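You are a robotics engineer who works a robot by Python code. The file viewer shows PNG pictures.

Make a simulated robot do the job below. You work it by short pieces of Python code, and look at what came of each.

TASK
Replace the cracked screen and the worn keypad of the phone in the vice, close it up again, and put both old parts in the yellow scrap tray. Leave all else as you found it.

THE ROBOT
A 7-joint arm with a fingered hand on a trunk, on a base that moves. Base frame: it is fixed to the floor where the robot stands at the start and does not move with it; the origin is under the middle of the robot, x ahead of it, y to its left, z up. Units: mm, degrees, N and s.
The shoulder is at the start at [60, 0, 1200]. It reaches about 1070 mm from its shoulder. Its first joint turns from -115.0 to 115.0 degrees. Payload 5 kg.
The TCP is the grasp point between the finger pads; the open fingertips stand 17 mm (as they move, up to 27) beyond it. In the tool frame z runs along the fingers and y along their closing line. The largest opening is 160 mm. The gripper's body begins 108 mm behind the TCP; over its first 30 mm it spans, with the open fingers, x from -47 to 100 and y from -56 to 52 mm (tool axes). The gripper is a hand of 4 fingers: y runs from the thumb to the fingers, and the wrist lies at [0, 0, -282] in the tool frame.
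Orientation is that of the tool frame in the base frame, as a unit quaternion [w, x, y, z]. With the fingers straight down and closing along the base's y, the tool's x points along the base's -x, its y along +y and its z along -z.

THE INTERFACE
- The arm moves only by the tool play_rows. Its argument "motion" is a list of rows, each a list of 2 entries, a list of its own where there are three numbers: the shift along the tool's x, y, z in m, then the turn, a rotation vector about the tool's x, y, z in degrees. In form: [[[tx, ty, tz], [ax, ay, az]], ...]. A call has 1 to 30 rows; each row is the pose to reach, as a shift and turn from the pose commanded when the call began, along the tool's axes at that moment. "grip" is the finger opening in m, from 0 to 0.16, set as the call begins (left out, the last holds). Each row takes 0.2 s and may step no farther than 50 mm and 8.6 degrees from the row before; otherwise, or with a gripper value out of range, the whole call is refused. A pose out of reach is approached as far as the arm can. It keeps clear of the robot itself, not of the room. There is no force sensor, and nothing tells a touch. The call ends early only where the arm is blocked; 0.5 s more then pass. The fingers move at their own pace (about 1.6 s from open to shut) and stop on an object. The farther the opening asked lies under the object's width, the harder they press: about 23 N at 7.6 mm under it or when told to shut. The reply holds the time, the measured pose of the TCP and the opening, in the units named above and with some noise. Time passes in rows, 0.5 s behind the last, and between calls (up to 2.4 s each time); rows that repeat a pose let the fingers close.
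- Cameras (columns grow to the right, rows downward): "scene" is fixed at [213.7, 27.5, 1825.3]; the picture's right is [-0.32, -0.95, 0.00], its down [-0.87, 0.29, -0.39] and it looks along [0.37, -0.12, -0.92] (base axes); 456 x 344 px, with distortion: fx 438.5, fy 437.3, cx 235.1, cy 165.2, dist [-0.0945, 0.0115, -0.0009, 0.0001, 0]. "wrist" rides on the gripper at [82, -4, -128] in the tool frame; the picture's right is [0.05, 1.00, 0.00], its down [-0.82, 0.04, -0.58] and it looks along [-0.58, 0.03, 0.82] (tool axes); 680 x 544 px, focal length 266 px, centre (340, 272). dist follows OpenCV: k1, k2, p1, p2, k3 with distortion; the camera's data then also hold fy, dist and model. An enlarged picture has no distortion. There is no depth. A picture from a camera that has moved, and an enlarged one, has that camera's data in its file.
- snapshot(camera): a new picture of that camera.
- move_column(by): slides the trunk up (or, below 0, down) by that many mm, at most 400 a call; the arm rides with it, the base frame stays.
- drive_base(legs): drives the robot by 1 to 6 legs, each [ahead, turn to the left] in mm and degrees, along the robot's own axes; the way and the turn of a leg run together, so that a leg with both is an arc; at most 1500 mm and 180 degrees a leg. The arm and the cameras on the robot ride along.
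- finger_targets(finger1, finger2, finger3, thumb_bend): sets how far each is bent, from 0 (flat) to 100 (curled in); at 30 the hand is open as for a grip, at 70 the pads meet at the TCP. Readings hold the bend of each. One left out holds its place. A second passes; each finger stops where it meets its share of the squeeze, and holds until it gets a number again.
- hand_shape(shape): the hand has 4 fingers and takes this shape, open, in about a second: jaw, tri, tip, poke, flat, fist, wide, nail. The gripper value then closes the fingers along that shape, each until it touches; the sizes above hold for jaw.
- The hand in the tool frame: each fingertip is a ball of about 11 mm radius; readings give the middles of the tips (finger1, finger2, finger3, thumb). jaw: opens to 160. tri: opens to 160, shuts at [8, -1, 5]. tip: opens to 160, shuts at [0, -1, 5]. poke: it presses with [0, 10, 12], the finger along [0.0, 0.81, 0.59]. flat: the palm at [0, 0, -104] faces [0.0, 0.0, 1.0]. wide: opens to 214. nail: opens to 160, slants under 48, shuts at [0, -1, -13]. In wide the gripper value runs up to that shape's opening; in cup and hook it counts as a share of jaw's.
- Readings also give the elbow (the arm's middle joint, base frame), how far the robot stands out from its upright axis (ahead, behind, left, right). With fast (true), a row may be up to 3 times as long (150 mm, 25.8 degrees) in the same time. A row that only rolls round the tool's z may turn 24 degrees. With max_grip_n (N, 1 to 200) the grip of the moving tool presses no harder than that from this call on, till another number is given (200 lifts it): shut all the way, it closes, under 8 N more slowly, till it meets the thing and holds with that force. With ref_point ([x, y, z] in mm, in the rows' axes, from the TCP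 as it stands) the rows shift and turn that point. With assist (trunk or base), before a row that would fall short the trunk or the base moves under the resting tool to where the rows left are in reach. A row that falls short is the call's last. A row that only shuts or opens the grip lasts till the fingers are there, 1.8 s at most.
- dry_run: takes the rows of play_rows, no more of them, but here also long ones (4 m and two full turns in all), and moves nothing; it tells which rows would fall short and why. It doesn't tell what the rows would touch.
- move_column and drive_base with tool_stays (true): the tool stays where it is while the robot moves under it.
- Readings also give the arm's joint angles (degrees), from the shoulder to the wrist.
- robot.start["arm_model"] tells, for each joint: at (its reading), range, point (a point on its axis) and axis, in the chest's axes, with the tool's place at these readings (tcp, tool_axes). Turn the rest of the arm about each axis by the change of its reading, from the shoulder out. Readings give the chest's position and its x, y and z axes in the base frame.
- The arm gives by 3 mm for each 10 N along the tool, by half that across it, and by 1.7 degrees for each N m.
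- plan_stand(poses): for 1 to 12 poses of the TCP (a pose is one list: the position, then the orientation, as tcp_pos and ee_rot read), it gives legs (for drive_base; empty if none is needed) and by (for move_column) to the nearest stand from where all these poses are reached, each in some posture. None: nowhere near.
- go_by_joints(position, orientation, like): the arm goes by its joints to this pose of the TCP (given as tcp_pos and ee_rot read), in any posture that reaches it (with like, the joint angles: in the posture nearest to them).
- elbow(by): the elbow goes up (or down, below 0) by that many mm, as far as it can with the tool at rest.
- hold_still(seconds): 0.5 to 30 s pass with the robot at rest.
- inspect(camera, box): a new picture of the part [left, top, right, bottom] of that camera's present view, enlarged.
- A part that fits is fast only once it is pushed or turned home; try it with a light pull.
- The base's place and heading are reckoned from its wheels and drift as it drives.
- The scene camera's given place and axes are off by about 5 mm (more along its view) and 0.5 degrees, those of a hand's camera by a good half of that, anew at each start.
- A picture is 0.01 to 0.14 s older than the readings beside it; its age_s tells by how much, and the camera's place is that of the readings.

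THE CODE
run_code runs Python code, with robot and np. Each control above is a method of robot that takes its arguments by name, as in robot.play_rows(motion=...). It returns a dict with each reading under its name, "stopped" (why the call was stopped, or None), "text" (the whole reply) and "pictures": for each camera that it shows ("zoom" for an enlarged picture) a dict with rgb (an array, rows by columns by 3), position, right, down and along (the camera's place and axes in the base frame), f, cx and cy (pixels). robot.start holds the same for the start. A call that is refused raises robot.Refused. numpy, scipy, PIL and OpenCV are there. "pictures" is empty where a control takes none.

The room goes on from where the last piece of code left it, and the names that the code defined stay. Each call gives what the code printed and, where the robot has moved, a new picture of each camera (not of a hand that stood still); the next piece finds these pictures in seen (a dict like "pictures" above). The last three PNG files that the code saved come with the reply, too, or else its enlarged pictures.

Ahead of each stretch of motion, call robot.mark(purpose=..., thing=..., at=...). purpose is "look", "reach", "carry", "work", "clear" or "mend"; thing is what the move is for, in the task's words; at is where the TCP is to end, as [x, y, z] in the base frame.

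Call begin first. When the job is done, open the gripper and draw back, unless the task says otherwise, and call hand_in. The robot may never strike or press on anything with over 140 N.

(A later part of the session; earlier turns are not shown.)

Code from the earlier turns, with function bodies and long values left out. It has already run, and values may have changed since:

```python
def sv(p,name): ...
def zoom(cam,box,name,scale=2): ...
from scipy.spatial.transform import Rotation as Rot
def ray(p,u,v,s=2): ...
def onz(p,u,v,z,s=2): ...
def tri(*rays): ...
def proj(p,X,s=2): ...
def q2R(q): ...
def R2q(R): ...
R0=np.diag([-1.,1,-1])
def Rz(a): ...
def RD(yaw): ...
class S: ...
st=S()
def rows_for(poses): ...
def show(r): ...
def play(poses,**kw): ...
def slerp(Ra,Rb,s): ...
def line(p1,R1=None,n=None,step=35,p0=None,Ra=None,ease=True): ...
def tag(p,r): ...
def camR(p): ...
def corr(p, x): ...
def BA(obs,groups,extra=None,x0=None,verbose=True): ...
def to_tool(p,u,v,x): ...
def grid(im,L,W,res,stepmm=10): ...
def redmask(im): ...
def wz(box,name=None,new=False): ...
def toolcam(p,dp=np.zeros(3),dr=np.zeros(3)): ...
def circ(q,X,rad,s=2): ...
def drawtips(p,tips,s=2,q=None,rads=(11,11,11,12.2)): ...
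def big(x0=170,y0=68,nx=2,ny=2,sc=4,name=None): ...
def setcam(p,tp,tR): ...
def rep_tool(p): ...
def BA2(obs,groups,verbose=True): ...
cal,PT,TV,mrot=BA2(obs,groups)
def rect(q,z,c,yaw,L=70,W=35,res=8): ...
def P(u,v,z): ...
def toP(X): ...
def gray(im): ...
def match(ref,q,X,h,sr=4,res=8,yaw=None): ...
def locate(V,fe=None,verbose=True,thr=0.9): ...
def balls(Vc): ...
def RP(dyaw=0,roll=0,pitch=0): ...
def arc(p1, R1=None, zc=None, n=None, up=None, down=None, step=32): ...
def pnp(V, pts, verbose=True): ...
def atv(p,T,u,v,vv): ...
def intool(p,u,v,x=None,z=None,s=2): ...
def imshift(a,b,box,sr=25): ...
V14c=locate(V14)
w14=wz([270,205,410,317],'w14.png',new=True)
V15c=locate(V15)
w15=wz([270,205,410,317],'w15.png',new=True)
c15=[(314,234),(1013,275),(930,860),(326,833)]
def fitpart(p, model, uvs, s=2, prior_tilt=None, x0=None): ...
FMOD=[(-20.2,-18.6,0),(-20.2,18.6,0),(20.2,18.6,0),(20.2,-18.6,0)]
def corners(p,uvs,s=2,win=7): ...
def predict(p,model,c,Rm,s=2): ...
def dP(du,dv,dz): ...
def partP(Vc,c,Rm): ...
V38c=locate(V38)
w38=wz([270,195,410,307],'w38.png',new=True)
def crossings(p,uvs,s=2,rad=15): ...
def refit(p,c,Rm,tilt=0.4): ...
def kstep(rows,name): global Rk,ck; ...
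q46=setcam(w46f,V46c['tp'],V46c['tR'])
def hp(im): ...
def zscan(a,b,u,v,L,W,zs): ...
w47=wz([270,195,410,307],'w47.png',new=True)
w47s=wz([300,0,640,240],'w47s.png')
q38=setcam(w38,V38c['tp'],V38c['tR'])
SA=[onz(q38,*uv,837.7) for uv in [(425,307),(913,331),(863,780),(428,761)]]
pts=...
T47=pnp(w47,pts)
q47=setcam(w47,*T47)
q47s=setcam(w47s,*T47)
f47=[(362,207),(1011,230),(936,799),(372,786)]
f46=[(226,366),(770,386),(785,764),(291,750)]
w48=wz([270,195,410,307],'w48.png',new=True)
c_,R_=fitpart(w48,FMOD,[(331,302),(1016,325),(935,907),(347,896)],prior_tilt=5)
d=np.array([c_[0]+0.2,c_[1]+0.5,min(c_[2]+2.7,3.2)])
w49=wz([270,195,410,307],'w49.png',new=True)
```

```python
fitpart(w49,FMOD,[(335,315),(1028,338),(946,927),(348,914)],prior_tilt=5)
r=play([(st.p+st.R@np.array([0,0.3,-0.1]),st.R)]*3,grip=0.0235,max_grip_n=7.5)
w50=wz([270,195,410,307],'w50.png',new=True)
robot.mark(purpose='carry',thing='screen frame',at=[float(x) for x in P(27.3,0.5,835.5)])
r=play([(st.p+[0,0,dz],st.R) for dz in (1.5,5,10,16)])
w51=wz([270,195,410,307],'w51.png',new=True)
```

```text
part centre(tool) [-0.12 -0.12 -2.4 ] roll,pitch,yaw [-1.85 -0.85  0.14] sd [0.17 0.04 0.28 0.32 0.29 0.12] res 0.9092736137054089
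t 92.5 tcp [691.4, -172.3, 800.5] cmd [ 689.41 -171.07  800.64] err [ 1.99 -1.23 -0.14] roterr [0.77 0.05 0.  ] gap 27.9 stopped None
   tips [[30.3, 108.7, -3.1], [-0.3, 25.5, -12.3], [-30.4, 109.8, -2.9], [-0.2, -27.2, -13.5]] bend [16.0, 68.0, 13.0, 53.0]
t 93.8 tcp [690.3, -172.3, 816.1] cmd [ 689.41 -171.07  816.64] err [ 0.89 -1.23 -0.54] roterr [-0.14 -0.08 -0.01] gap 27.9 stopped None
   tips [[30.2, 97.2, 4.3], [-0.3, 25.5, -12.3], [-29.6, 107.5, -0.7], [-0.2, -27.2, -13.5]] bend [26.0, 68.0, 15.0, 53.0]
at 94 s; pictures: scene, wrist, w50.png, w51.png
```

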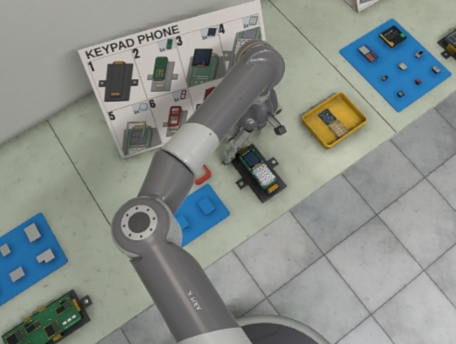

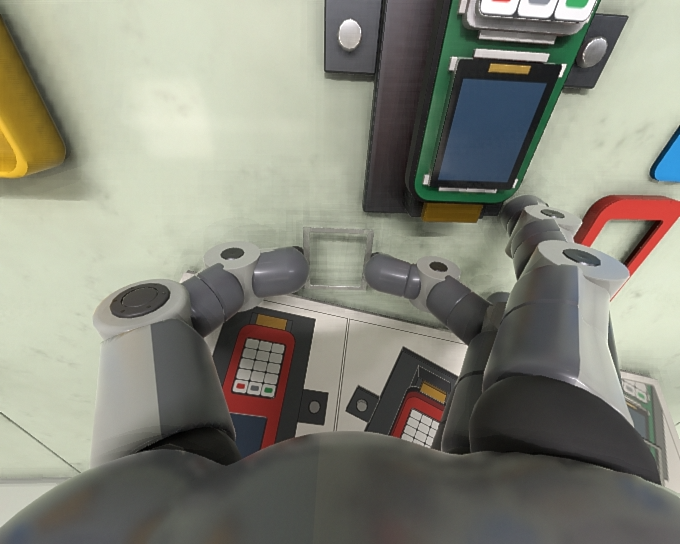

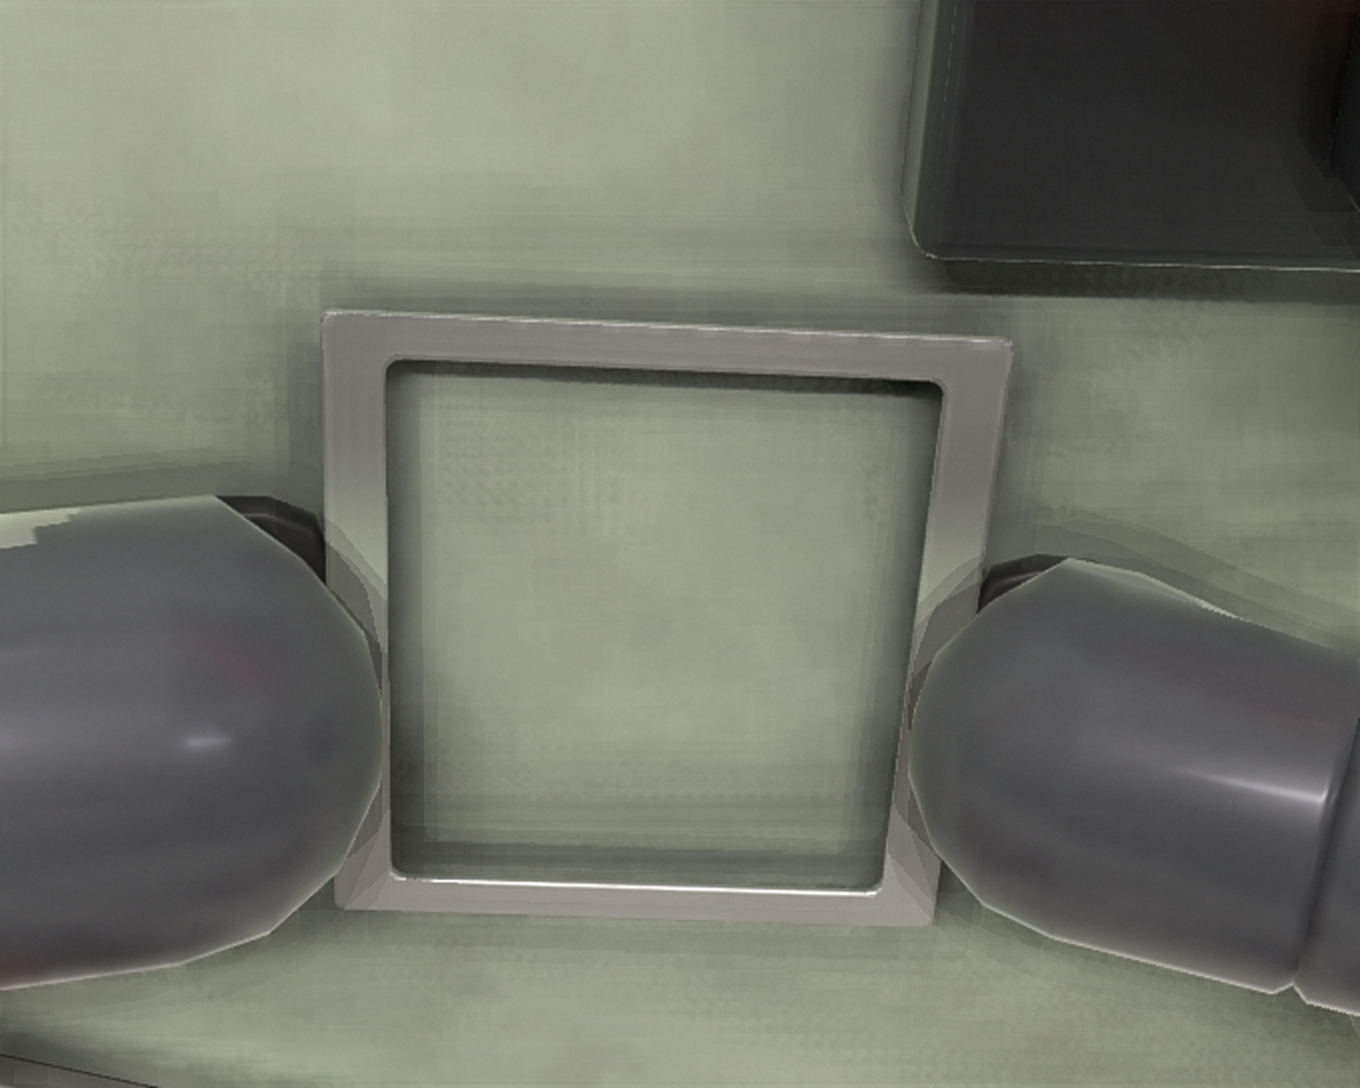

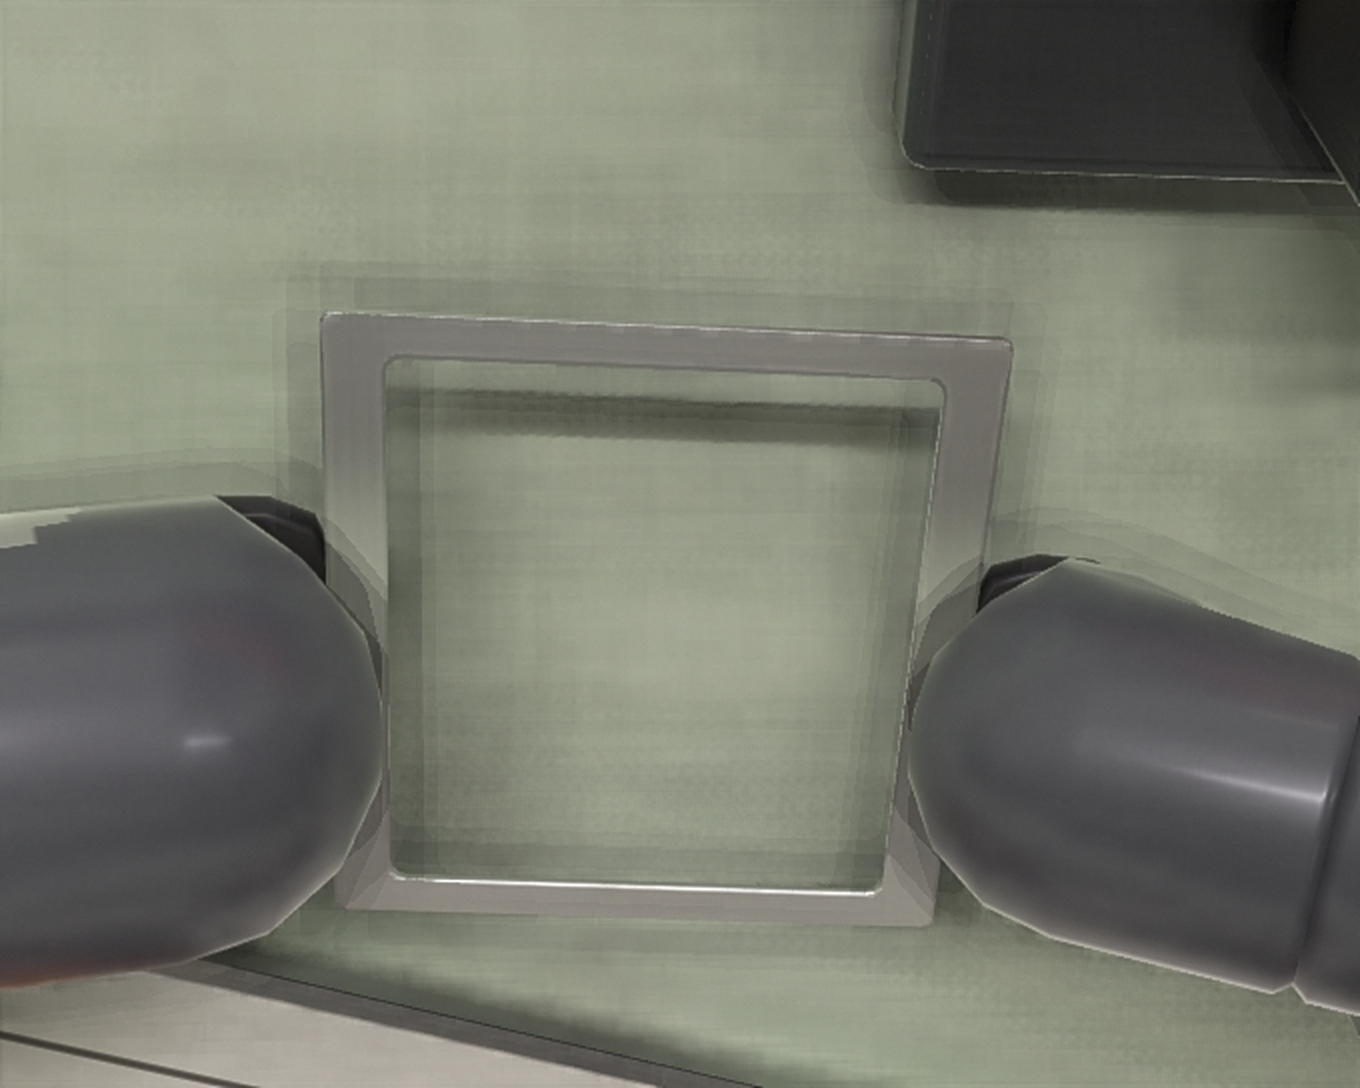

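```python
f51=[(321,311),(1014,338),(932,926),(336,909)]
cf,Rf=fitpart(w51,FMOD,f51,prior_tilt=5)
cf0,Rf0=fitpart(w14,FMOD,[(317,232),(1016,272),(933,858),(328,831)],prior_tilt=5); partP(V14c,cf0,Rf0)
cf0,Rf0=fitpart(w15,FMOD,c15,prior_tilt=5); partP(V15c,cf0,Rf0)
e=Rot.from_matrix(R0@Rf).as_euler('xyz',degrees=True)
poses=arc(P(27.2,0.7,845),RP(-0.2,-e[0]*0.8),up=55,down=32,n=10)
print([tuple(int(x) for x in toP(p)) for p,R in poses])
r=play(poses)
V52=big(170,0,2,3); V52c=locate(V52)
w52=wz([270,195,410,307],'w52.png',new=True); partP(V52c,cf,Rf)
```

```text
part centre(tool) [-0.17 -0.91 -2.13] roll,pitch,yaw [-1.32 -0.76  0.05] sd [0.17 0.04 0.28 0.32 0.29 0.12] res 0.2759502983811899
part centre(tool) [-0.53 -1.06 -4.21] roll,pitch,yaw [ 0.19 -0.44 -0.19] sd [0.17 0.04 0.27 0.31 0.28 0.12] res 2.3319272170213026
part at [ 27.62   0.1  837.73] rpy [ 0.13 -0.23  0.06]
part centre(tool) [-0.68 -1.21 -4.23] roll,pitch,yaw [ 0.27 -0.45 -0.19] sd [0.17 0.04 0.27 0.31 0.28 0.12] res 2.017555249266252
part at [ 27.52   0.13 838.  ] rpy [ 0.22 -0.24  0.06]
[(96, -48, 820), (95, -47, 829), (91, -44, 841), (81, -37, 853), (68, -28, 861), (54, -18, 864), (40, -8, 862), (31, -2, 856), (27, 0, 848), (27, 0, 844)]
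t 96.2 tcp [608.4, -145.4, 841.6] cmd [ 608.34 -143.69  845.  ] err [ 0.06 -1.71 -3.4 ] roterr [ 0.42  0.26 -0.22] gap 27.9 stopped None
   tips [[29.8, 95.7, 4.0], [-0.3, 25.5, -12.3], [-29.6, 107.5, -0.7], [-0.2, -27.2, -13.5]] bend [27.0, 68.0, 15.0, 53.0]
located: phone uvz [ 25.86  -0.08 842.27] true-cmd [-1.34 -0.78 -2.73] true-rep [-0.81  0.45  0.4 ] rot-cmd [ 0.26  0.04 -0.14] n 14 px [0.5 0.  0.  0.1 0.1 0.1 2.3 1.7 0.1 0.4 0.2 0.1 0.7 0.2]
part at [ 26.03  -1.04 844.38] rpy [-0.01 -0.72 -0.3 ]
at 96 s; pictures: scene, wrist, w52.png
```

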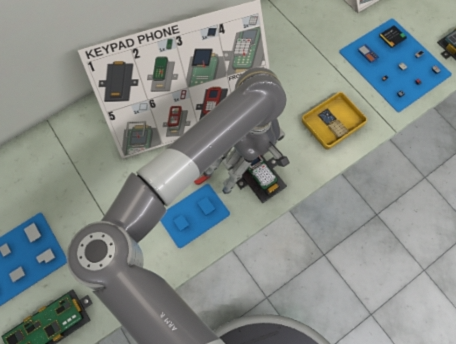

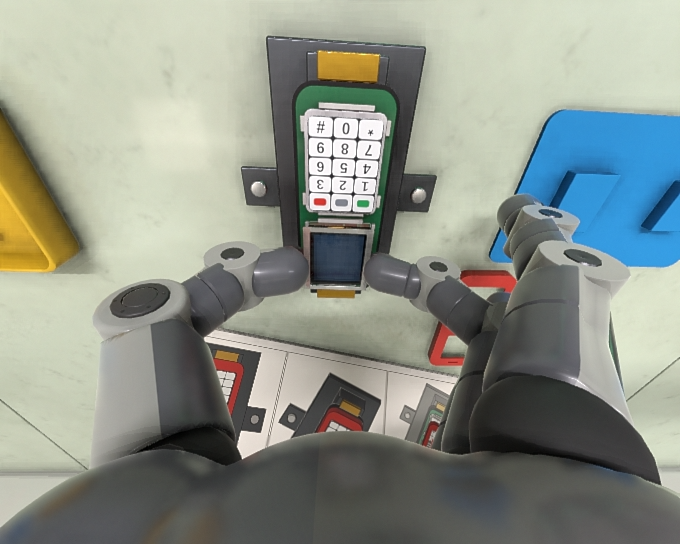

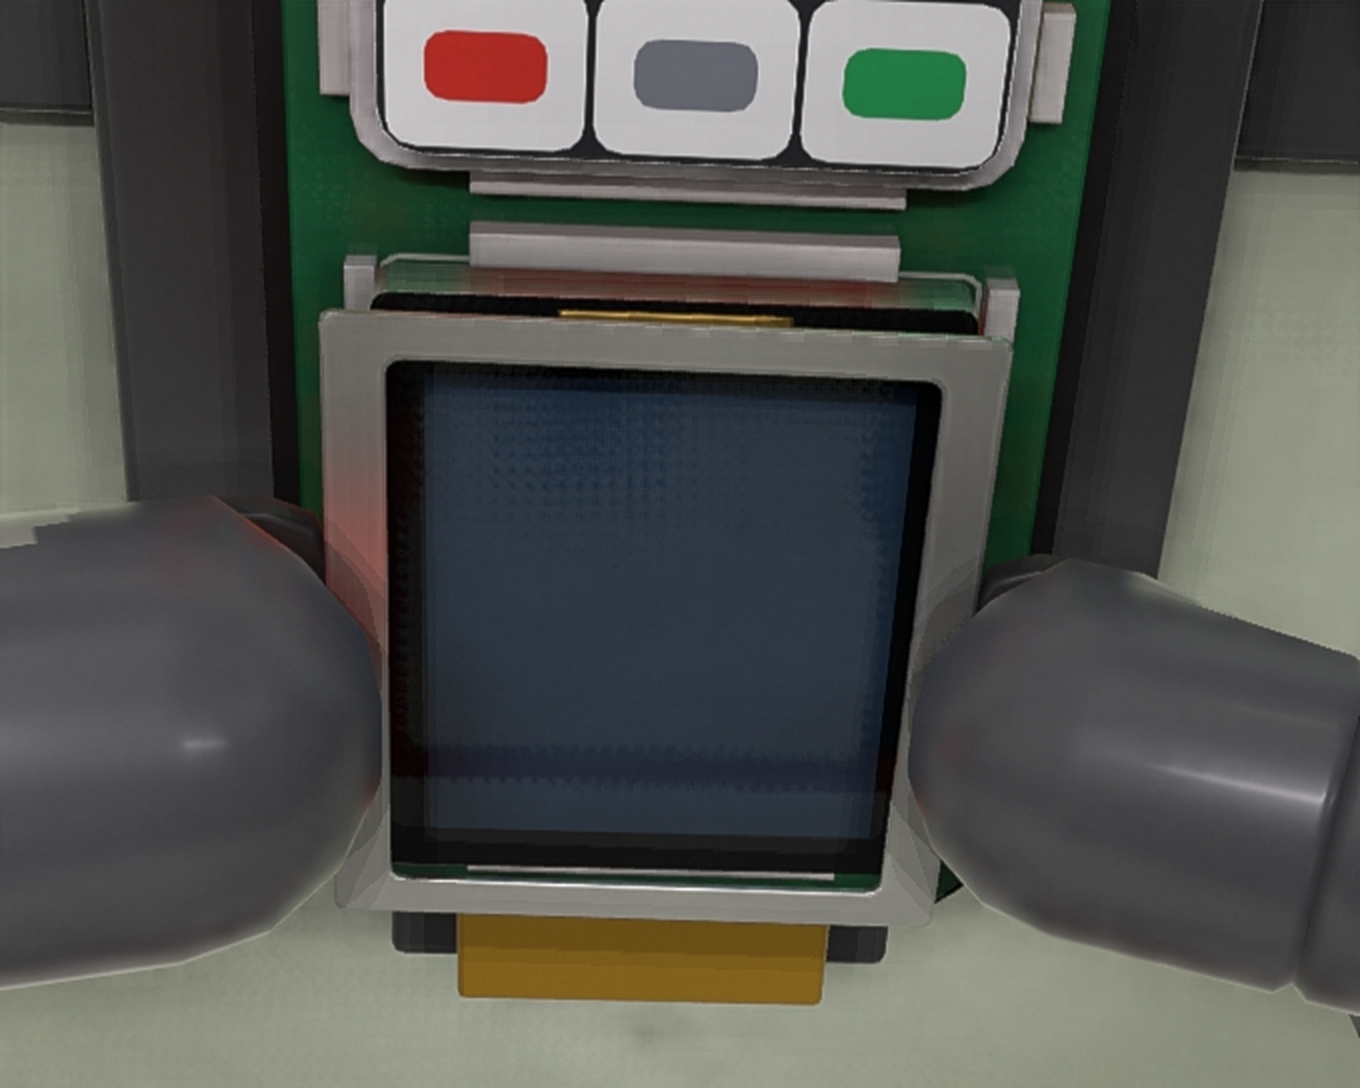

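```python
def fstep(rows,name,R=None):
    R=st.R if R is None else R
    r=play([(dP(*d),R) for d in rows])
    V=big(170,0,2,3); Vc=locate(V)
    w=wz([270,195,410,307],name,new=True); partP(Vc,cf,Rf)
    print('frame shift in hand',imshift(w52,w,(180,152,230,172),8),imshift(w52,w,(430,168,480,186),8),imshift(w52,w,(200,432,430,452),8)); return Vc,w
V53c,w53=fstep([(1.3,0.8,-1.5),(1.3,0.8,-3.0)],'w53.png',RP(0.25,-e[0]*0.8,0.3))
```

```text
t 97.0 tcp [608.9, -144.8, 839.5] cmd [ 609.36 -142.55  842.  ] err [-0.46 -2.25 -2.5 ] roterr [-0.1   0.11 -0.09] gap 27.1 stopped None
   tips [[29.8, 95.7, 4.0], [0.2, 24.7, -11.0], [-29.6, 107.5, -0.7], [-0.2, -27.2, -13.5]] bend [27.0, 68.0, 15.0, 53.0]
located: phone uvz [ 27.05   0.11 840.08] true-cmd [-1.45 -1.39 -1.92] true-rep [-0.87 -0.52  0.14] rot-cmd [-0.16  0.09 -0.06] n 14 px [0.5 0.1 0.2 0.  0.2 0.1 2.5 1.7 0.  0.1 0.1 0.1 0.6 0.2]
part at [ 27.24  -0.84 842.2 ] rpy [-0.42 -0.37  0.23]
frame shift in hand (-1.9, 1.8, 0.98) (8.0, -3.0, 0.75) (8.0, -2.0, 0.79)
at 97 s; pictures: scene, wrist, w53.png
```

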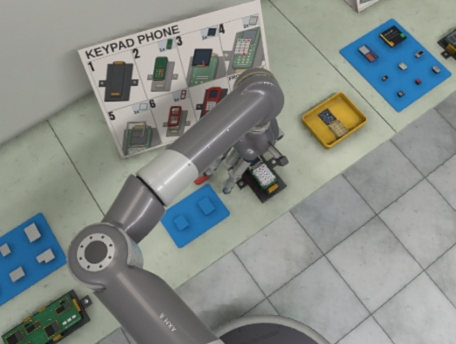

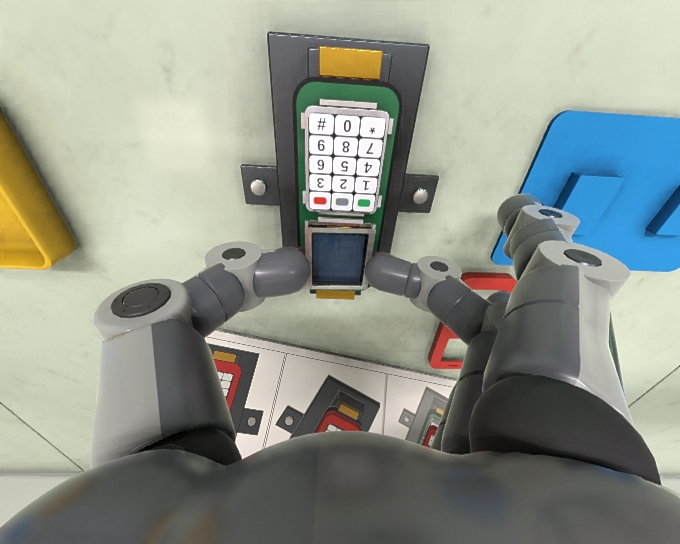

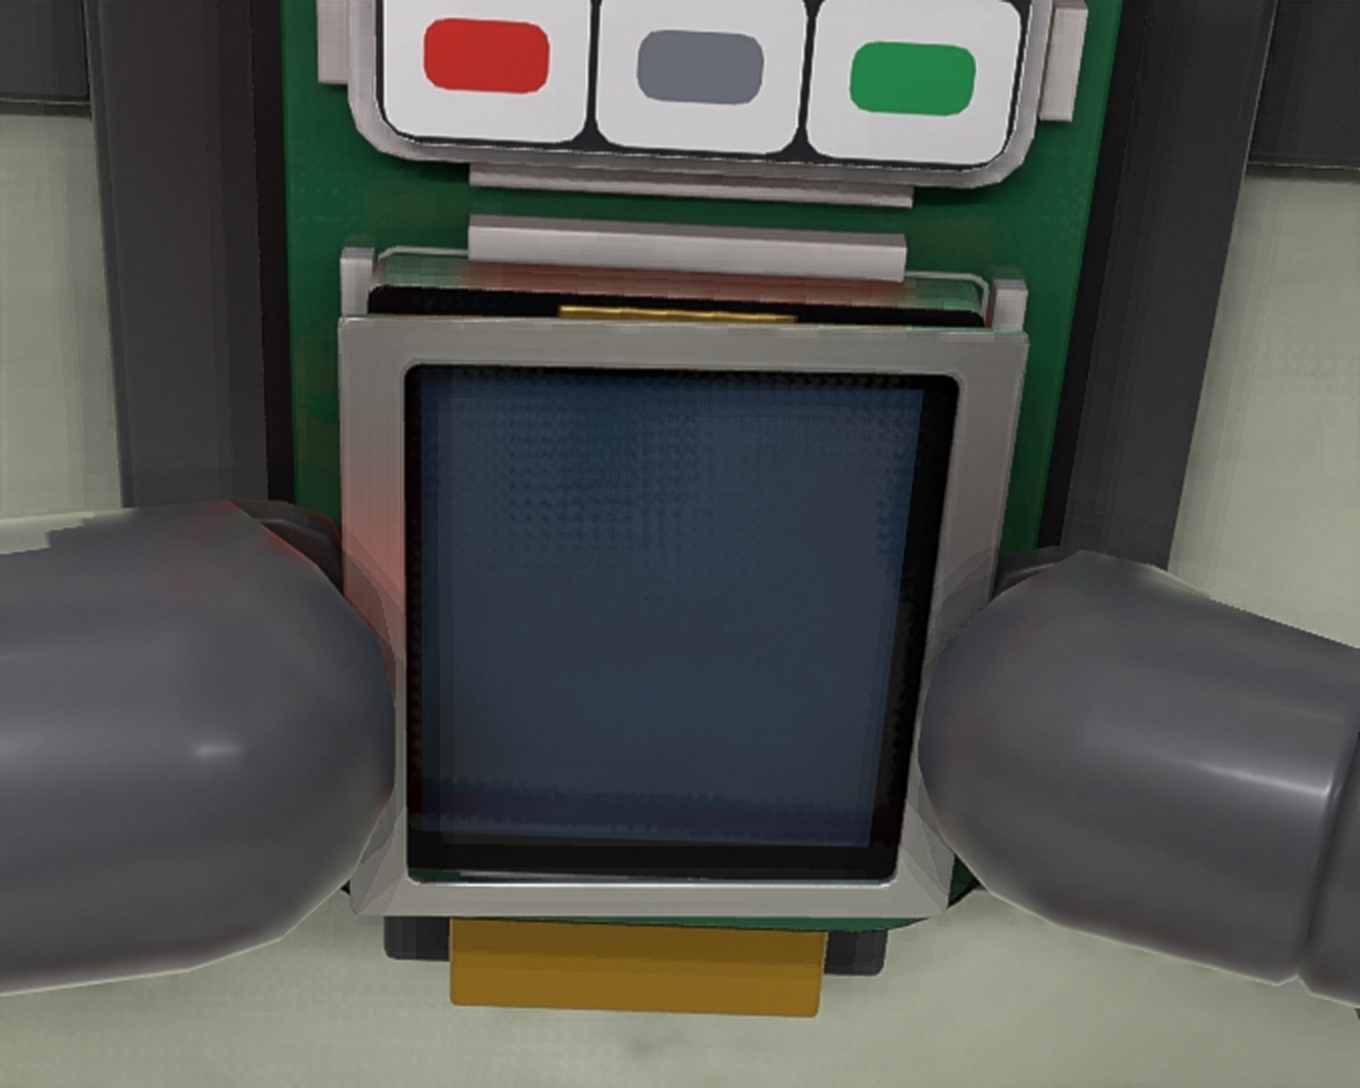

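```python
cf,Rf=fitpart(w53,FMOD,[(338,318),(1029,332),(947,918),(353,914)],prior_tilt=5); partP(V53c,cf,Rf)
w53b=wz([270,195,410,307],'w53b.png',new=True)
print(imshift(w53,w53b,(30,270,150,450)),imshift(w53,w53b,(500,300,640,470)))
V53b=big(170,0,2,3); V53bc=locate(V53b)
```

```text
part centre(tool) [-0.23  0.08 -1.89] roll,pitch,yaw [-3.18 -0.56  0.25] sd [0.17 0.04 0.28 0.32 0.29 0.12] res 0.7204293012289327
part at [ 27.3    0.15 841.97] rpy [-2.28 -0.18  0.43]
(-0.0, -0.0, 1.0) (-0.0, 0.0, 1.0)
located: phone uvz [ 27.05   0.11 840.09] true-cmd [-1.45 -1.39 -1.91] true-rep [-0.87 -0.52  0.14] rot-cmd [-0.16  0.09 -0.06] n 14 px [0.5 0.1 0.2 0.  0.2 0.1 2.5 1.8 0.  0.1 0.1 0.1 0.6 0.1]
at 97 s; pictures: w53b.png
```

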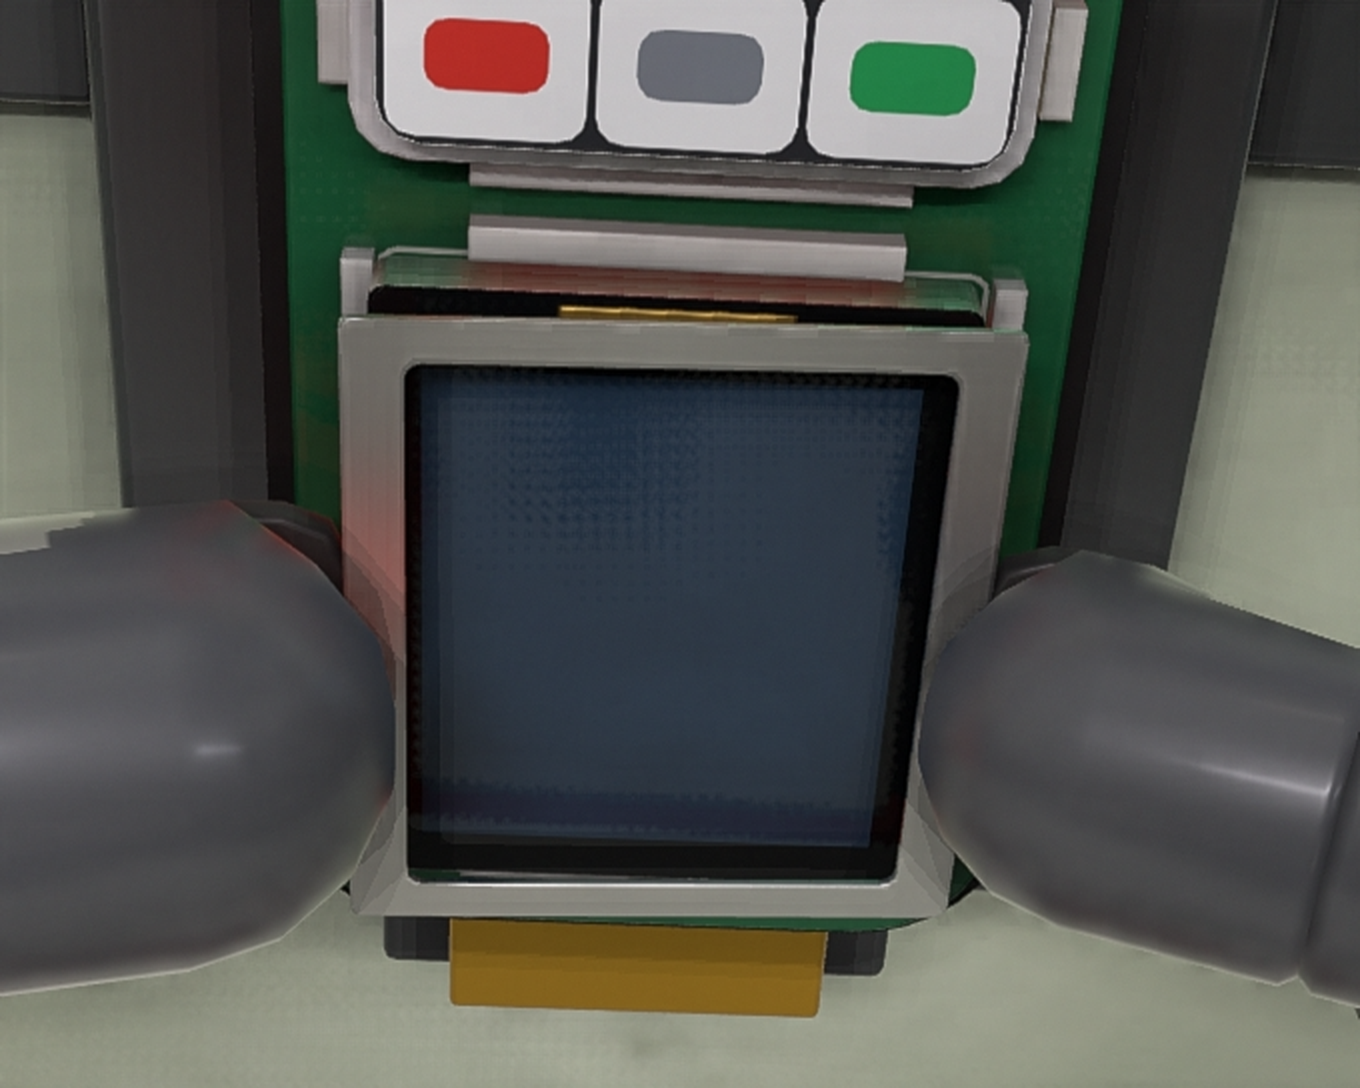

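```python
roll=-e[0]*0.8+2.0
r=play([(dP(0.1,-0.1,-0.5),RP(0.1,roll-1.0,0.3)),(dP(0.15,-0.2,-0.9),RP(0.1,roll,0.3))],grip=0.018,max_grip_n=8)
```

```text
t 97.6 tcp [608.6, -146.3, 837.3] cmd [ 609.56 -142.7   841.1 ] err [-0.96 -3.6  -3.8 ] roterr [ 0.01 -0.06  0.18] gap 27.1 stopped None
   tips [[29.8, 95.7, 4.0], [0.2, 24.7, -11.0], [-29.6, 107.5, -0.7], [-0.2, -27.2, -13.5]] bend [27.0, 68.0, 15.0, 53.0]
at 98 s; pictures: scene, wrist
```

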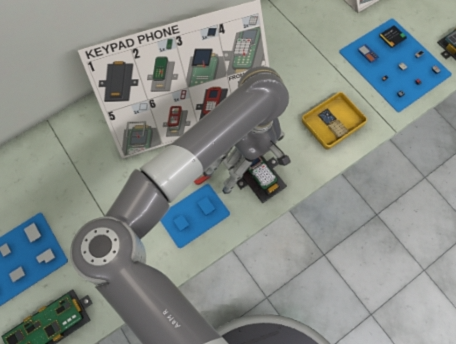

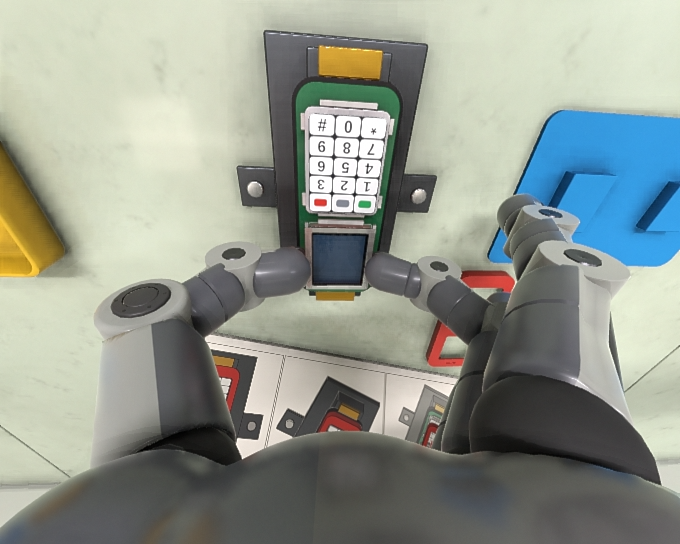

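```python
V54=big(170,0,2,3); V54c=locate(V54)
w54=wz([270,195,410,307],'w54.png',new=True)
```

```text
located: phone uvz [ 27.    -0.05 838.33] true-cmd [-1.65 -1.35 -2.77] true-rep [-0.31  1.03  1.4 ] rot-cmd [-0.07 -0.1   0.14] n 14 px [0.8 0.3 0.1 0.2 0.2 0.3 2.3 1.8 0.1 0.3 0.1 0.2 0.9 0.1]
at 98 s; pictures: w54.png
```

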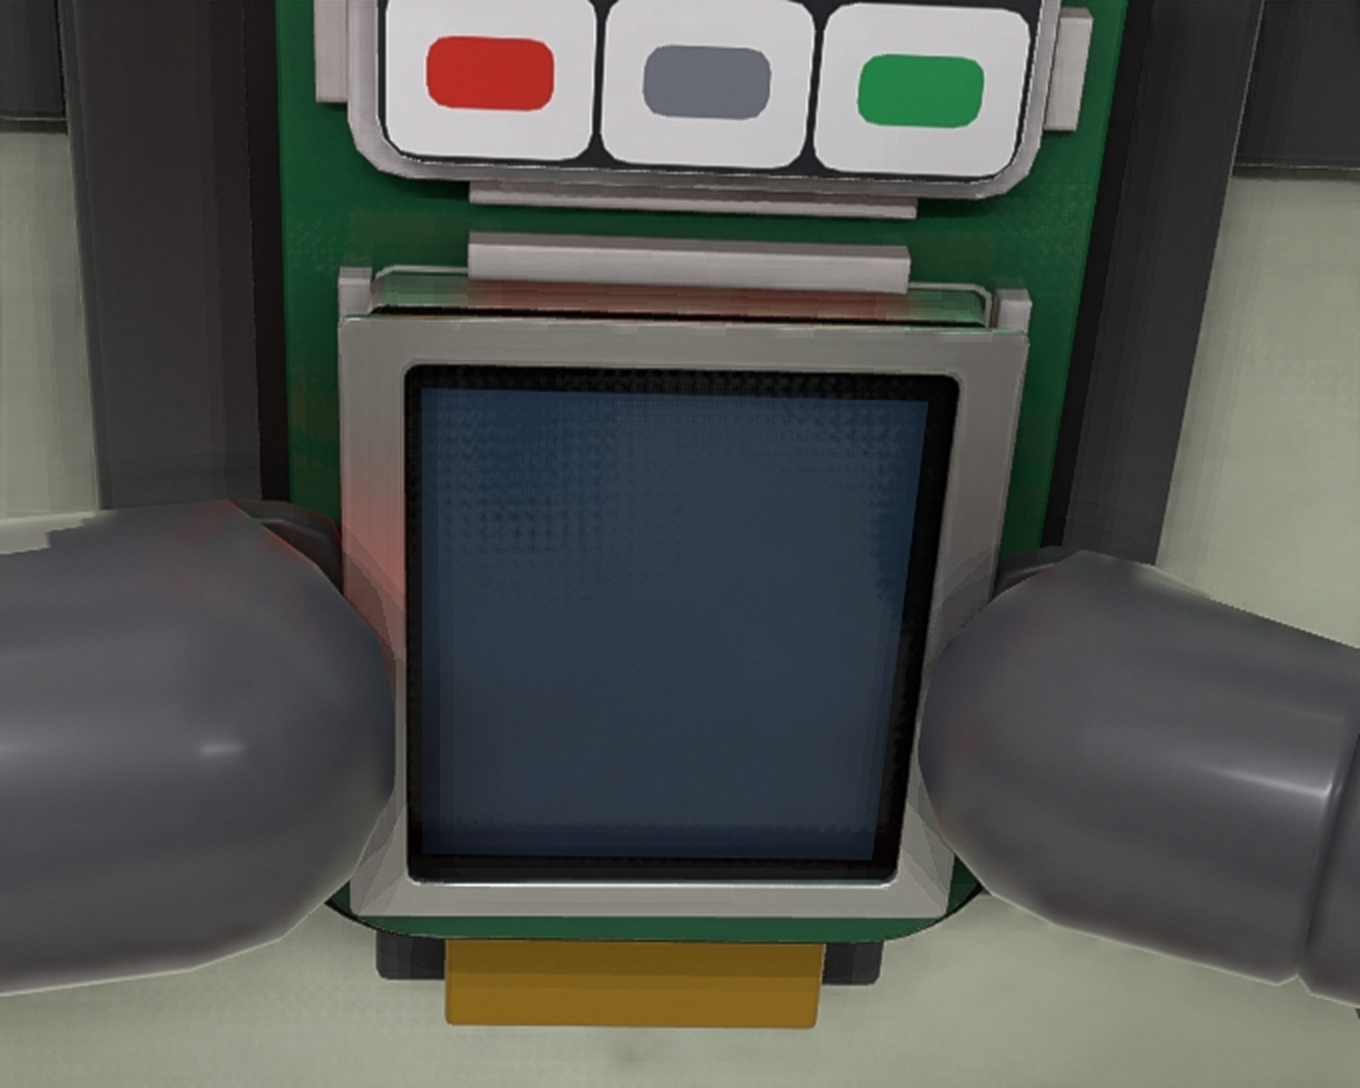

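```python
partP(V54c,cf,Rf)
robot.mark(purpose='work',thing='screen frame',at=[float(x) for x in dP(0.25,0,-3)])
r=play([(dP(0.2,0,dz),st.R) for dz in (-1.0,-2.0,-2.9)])
V55=big(170,0,2,3); V55c=locate(V55); partP(V55c,cf,Rf)
w55=wz([270,195,410,307],'w55.png',new=True)
```

```text
part at [ 27.24  -0.07 840.22] rpy [-0.19 -0.38  0.46]
t 98.4 tcp [610.5, -143.9, 836.6] cmd [ 609.75 -142.64  838.2 ] err [ 0.75 -1.26 -1.6 ] roterr [ 0.03 -0.17  0.06] gap 27.1 stopped None
   tips [[29.8, 95.7, 4.0], [0.2, 24.7, -11.0], [-29.6, 107.5, -0.7], [-0.2, -27.2, -13.5]] bend [27.0, 68.0, 15.0, 53.0]
located: phone uvz [ 28.07   0.67 836.88] true-cmd [-0.78 -0.63 -1.32] true-rep [-1.62  0.93  0.99] rot-cmd [-0.05 -0.16  0.13] n 14 px [0.7 0.3 0.2 0.1 0.2 0.2 2.8 1.8 0.6 0.  0.1 0.2 0.8 0.1]
part at [ 28.3    0.64 838.77] rpy [-0.17 -0.43  0.45]
at 98 s; pictures: scene, wrist, w55.png
```

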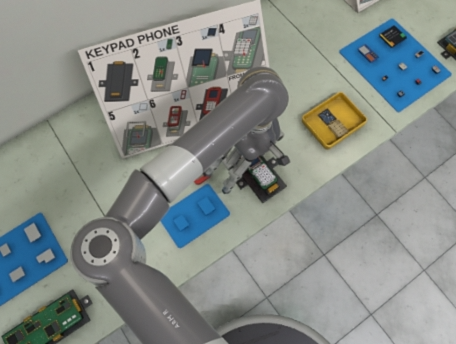

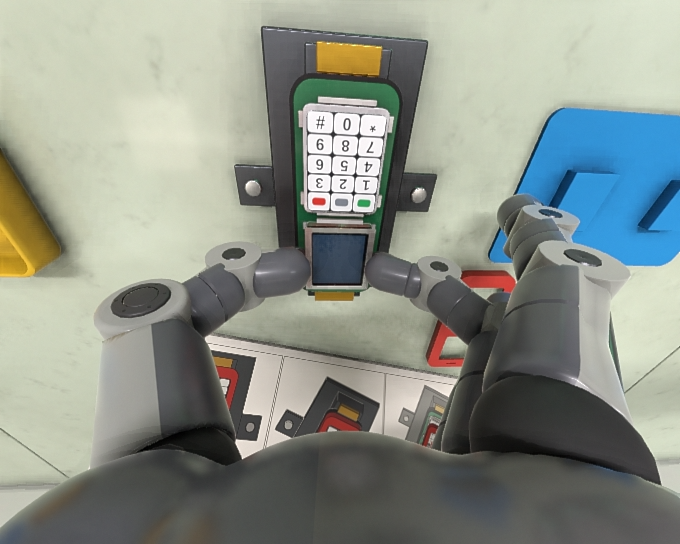

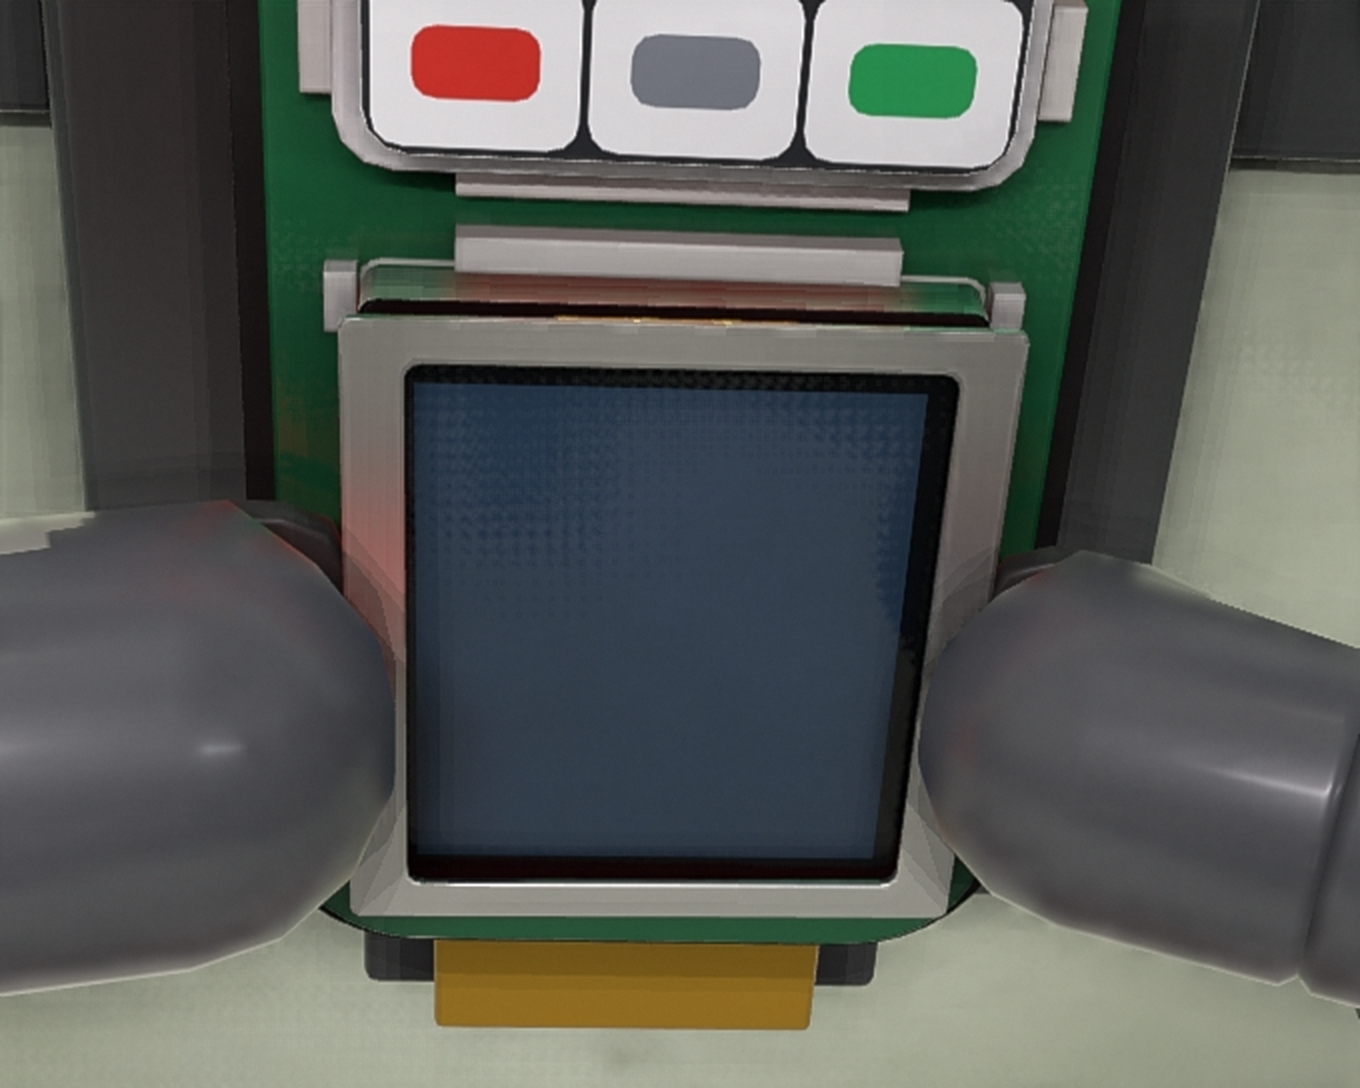

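```python
r=play([(dP(-0.6,-0.45,-0.3),st.R),(dP(-0.6,-0.45,-1.3),st.R)])
V56=big(170,0,2,3); V56c=locate(V56); partP(V56c,cf,Rf)
w56=wz([270,195,410,307],'w56.png',new=True)
```

```text
t 99.0 tcp [609.5, -145.1, 835.9] cmd [ 609.31 -143.24  836.9 ] err [ 0.19 -1.86 -1.  ] roterr [ 0.03 -0.17  0.06] gap 27.2 stopped None
   tips [[29.8, 95.7, 4.0], [0.2, 24.7, -11.0], [-29.6, 107.5, -0.7], [-0.2, -27.2, -13.5]] bend [27.0, 68.0, 15.0, 53.0]
located: phone uvz [ 27.56  -0.3  835.72] true-cmd [-0.69 -1.15 -1.18] true-rep [-0.97  0.91  0.48] rot-cmd [-0.03 -0.16  0.11] n 14 px [0.8 0.3 0.2 0.1 0.2 0.3 2.7 1.8 0.6 0.1 0.1 0.2 1.  0.1]
part at [ 27.8   -0.32 837.61] rpy [-0.16 -0.44  0.43]
at 99 s; pictures: scene, wrist, w56.png
```

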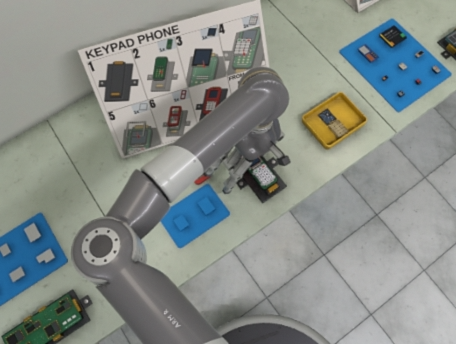

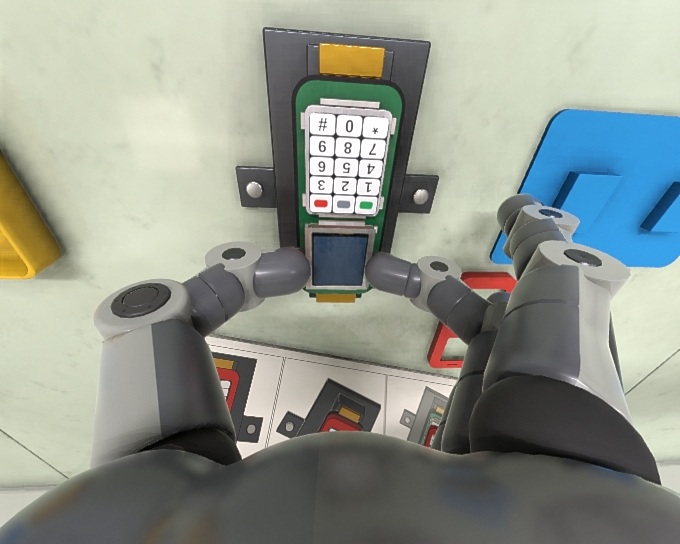

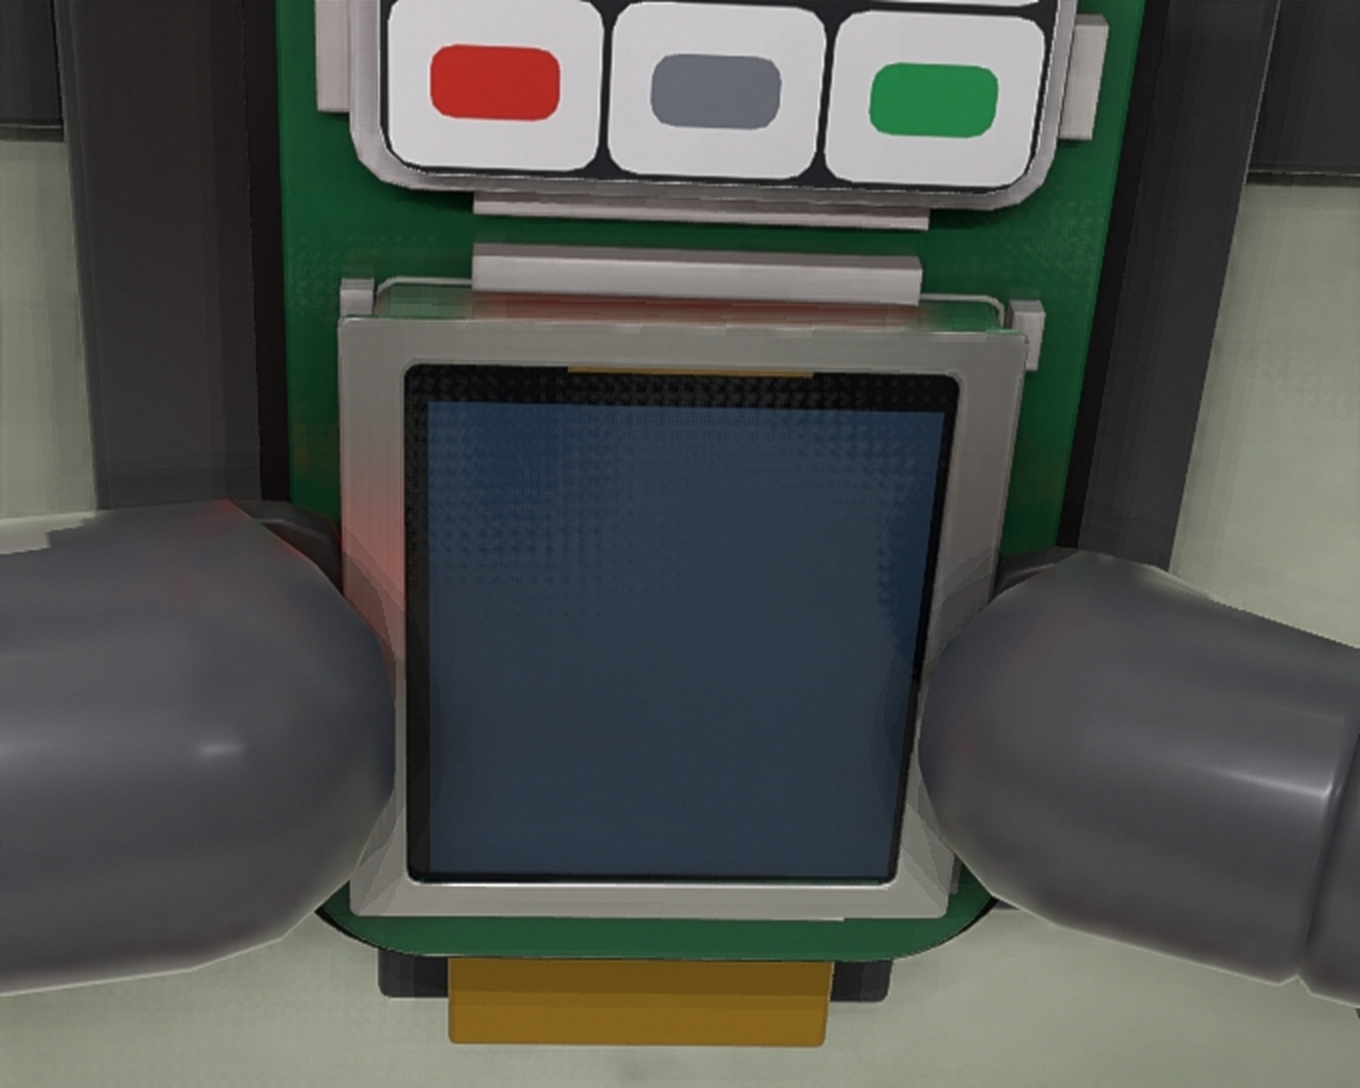

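```python
r=play([(dP(-0.1,0.25,-1.0),st.R),(dP(-0.1,0.25,-2.2),st.R)])
V57=big(170,0,2,3); V57c=locate(V57); partP(V57c,cf,Rf)
w57=wz([270,195,410,307],'w57.png',new=True)
```

```text
t 99.7 tcp [610.0, -144.6, 835.5] cmd [ 609.14 -143.03  834.7 ] err [ 0.86 -1.57  0.8 ] roterr [ 0.03 -0.17  0.06] gap 27.9 stopped None
   tips [[29.8, 95.7, 4.0], [0.2, 24.7, -11.0], [-29.6, 107.5, -0.7], [-0.2, -27.2, -13.5]] bend [27.0, 68.0, 15.0, 53.0]
located: phone uvz [ 27.52   0.37 835.4 ] true-cmd [-0.63 -0.73  0.7 ] true-rep [-1.28 -0.45 -0.28] rot-cmd [-0.06 -0.21  0.1 ] n 14 px [0.7 0.3 0.2 0.1 0.3 0.3 2.8 1.8 0.2 0.3 0.  0.2 1.  0.1]
part at [ 27.76   0.35 837.3 ] rpy [-0.18 -0.48  0.42]
at 100 s; pictures: scene, wrist, w57.png
```

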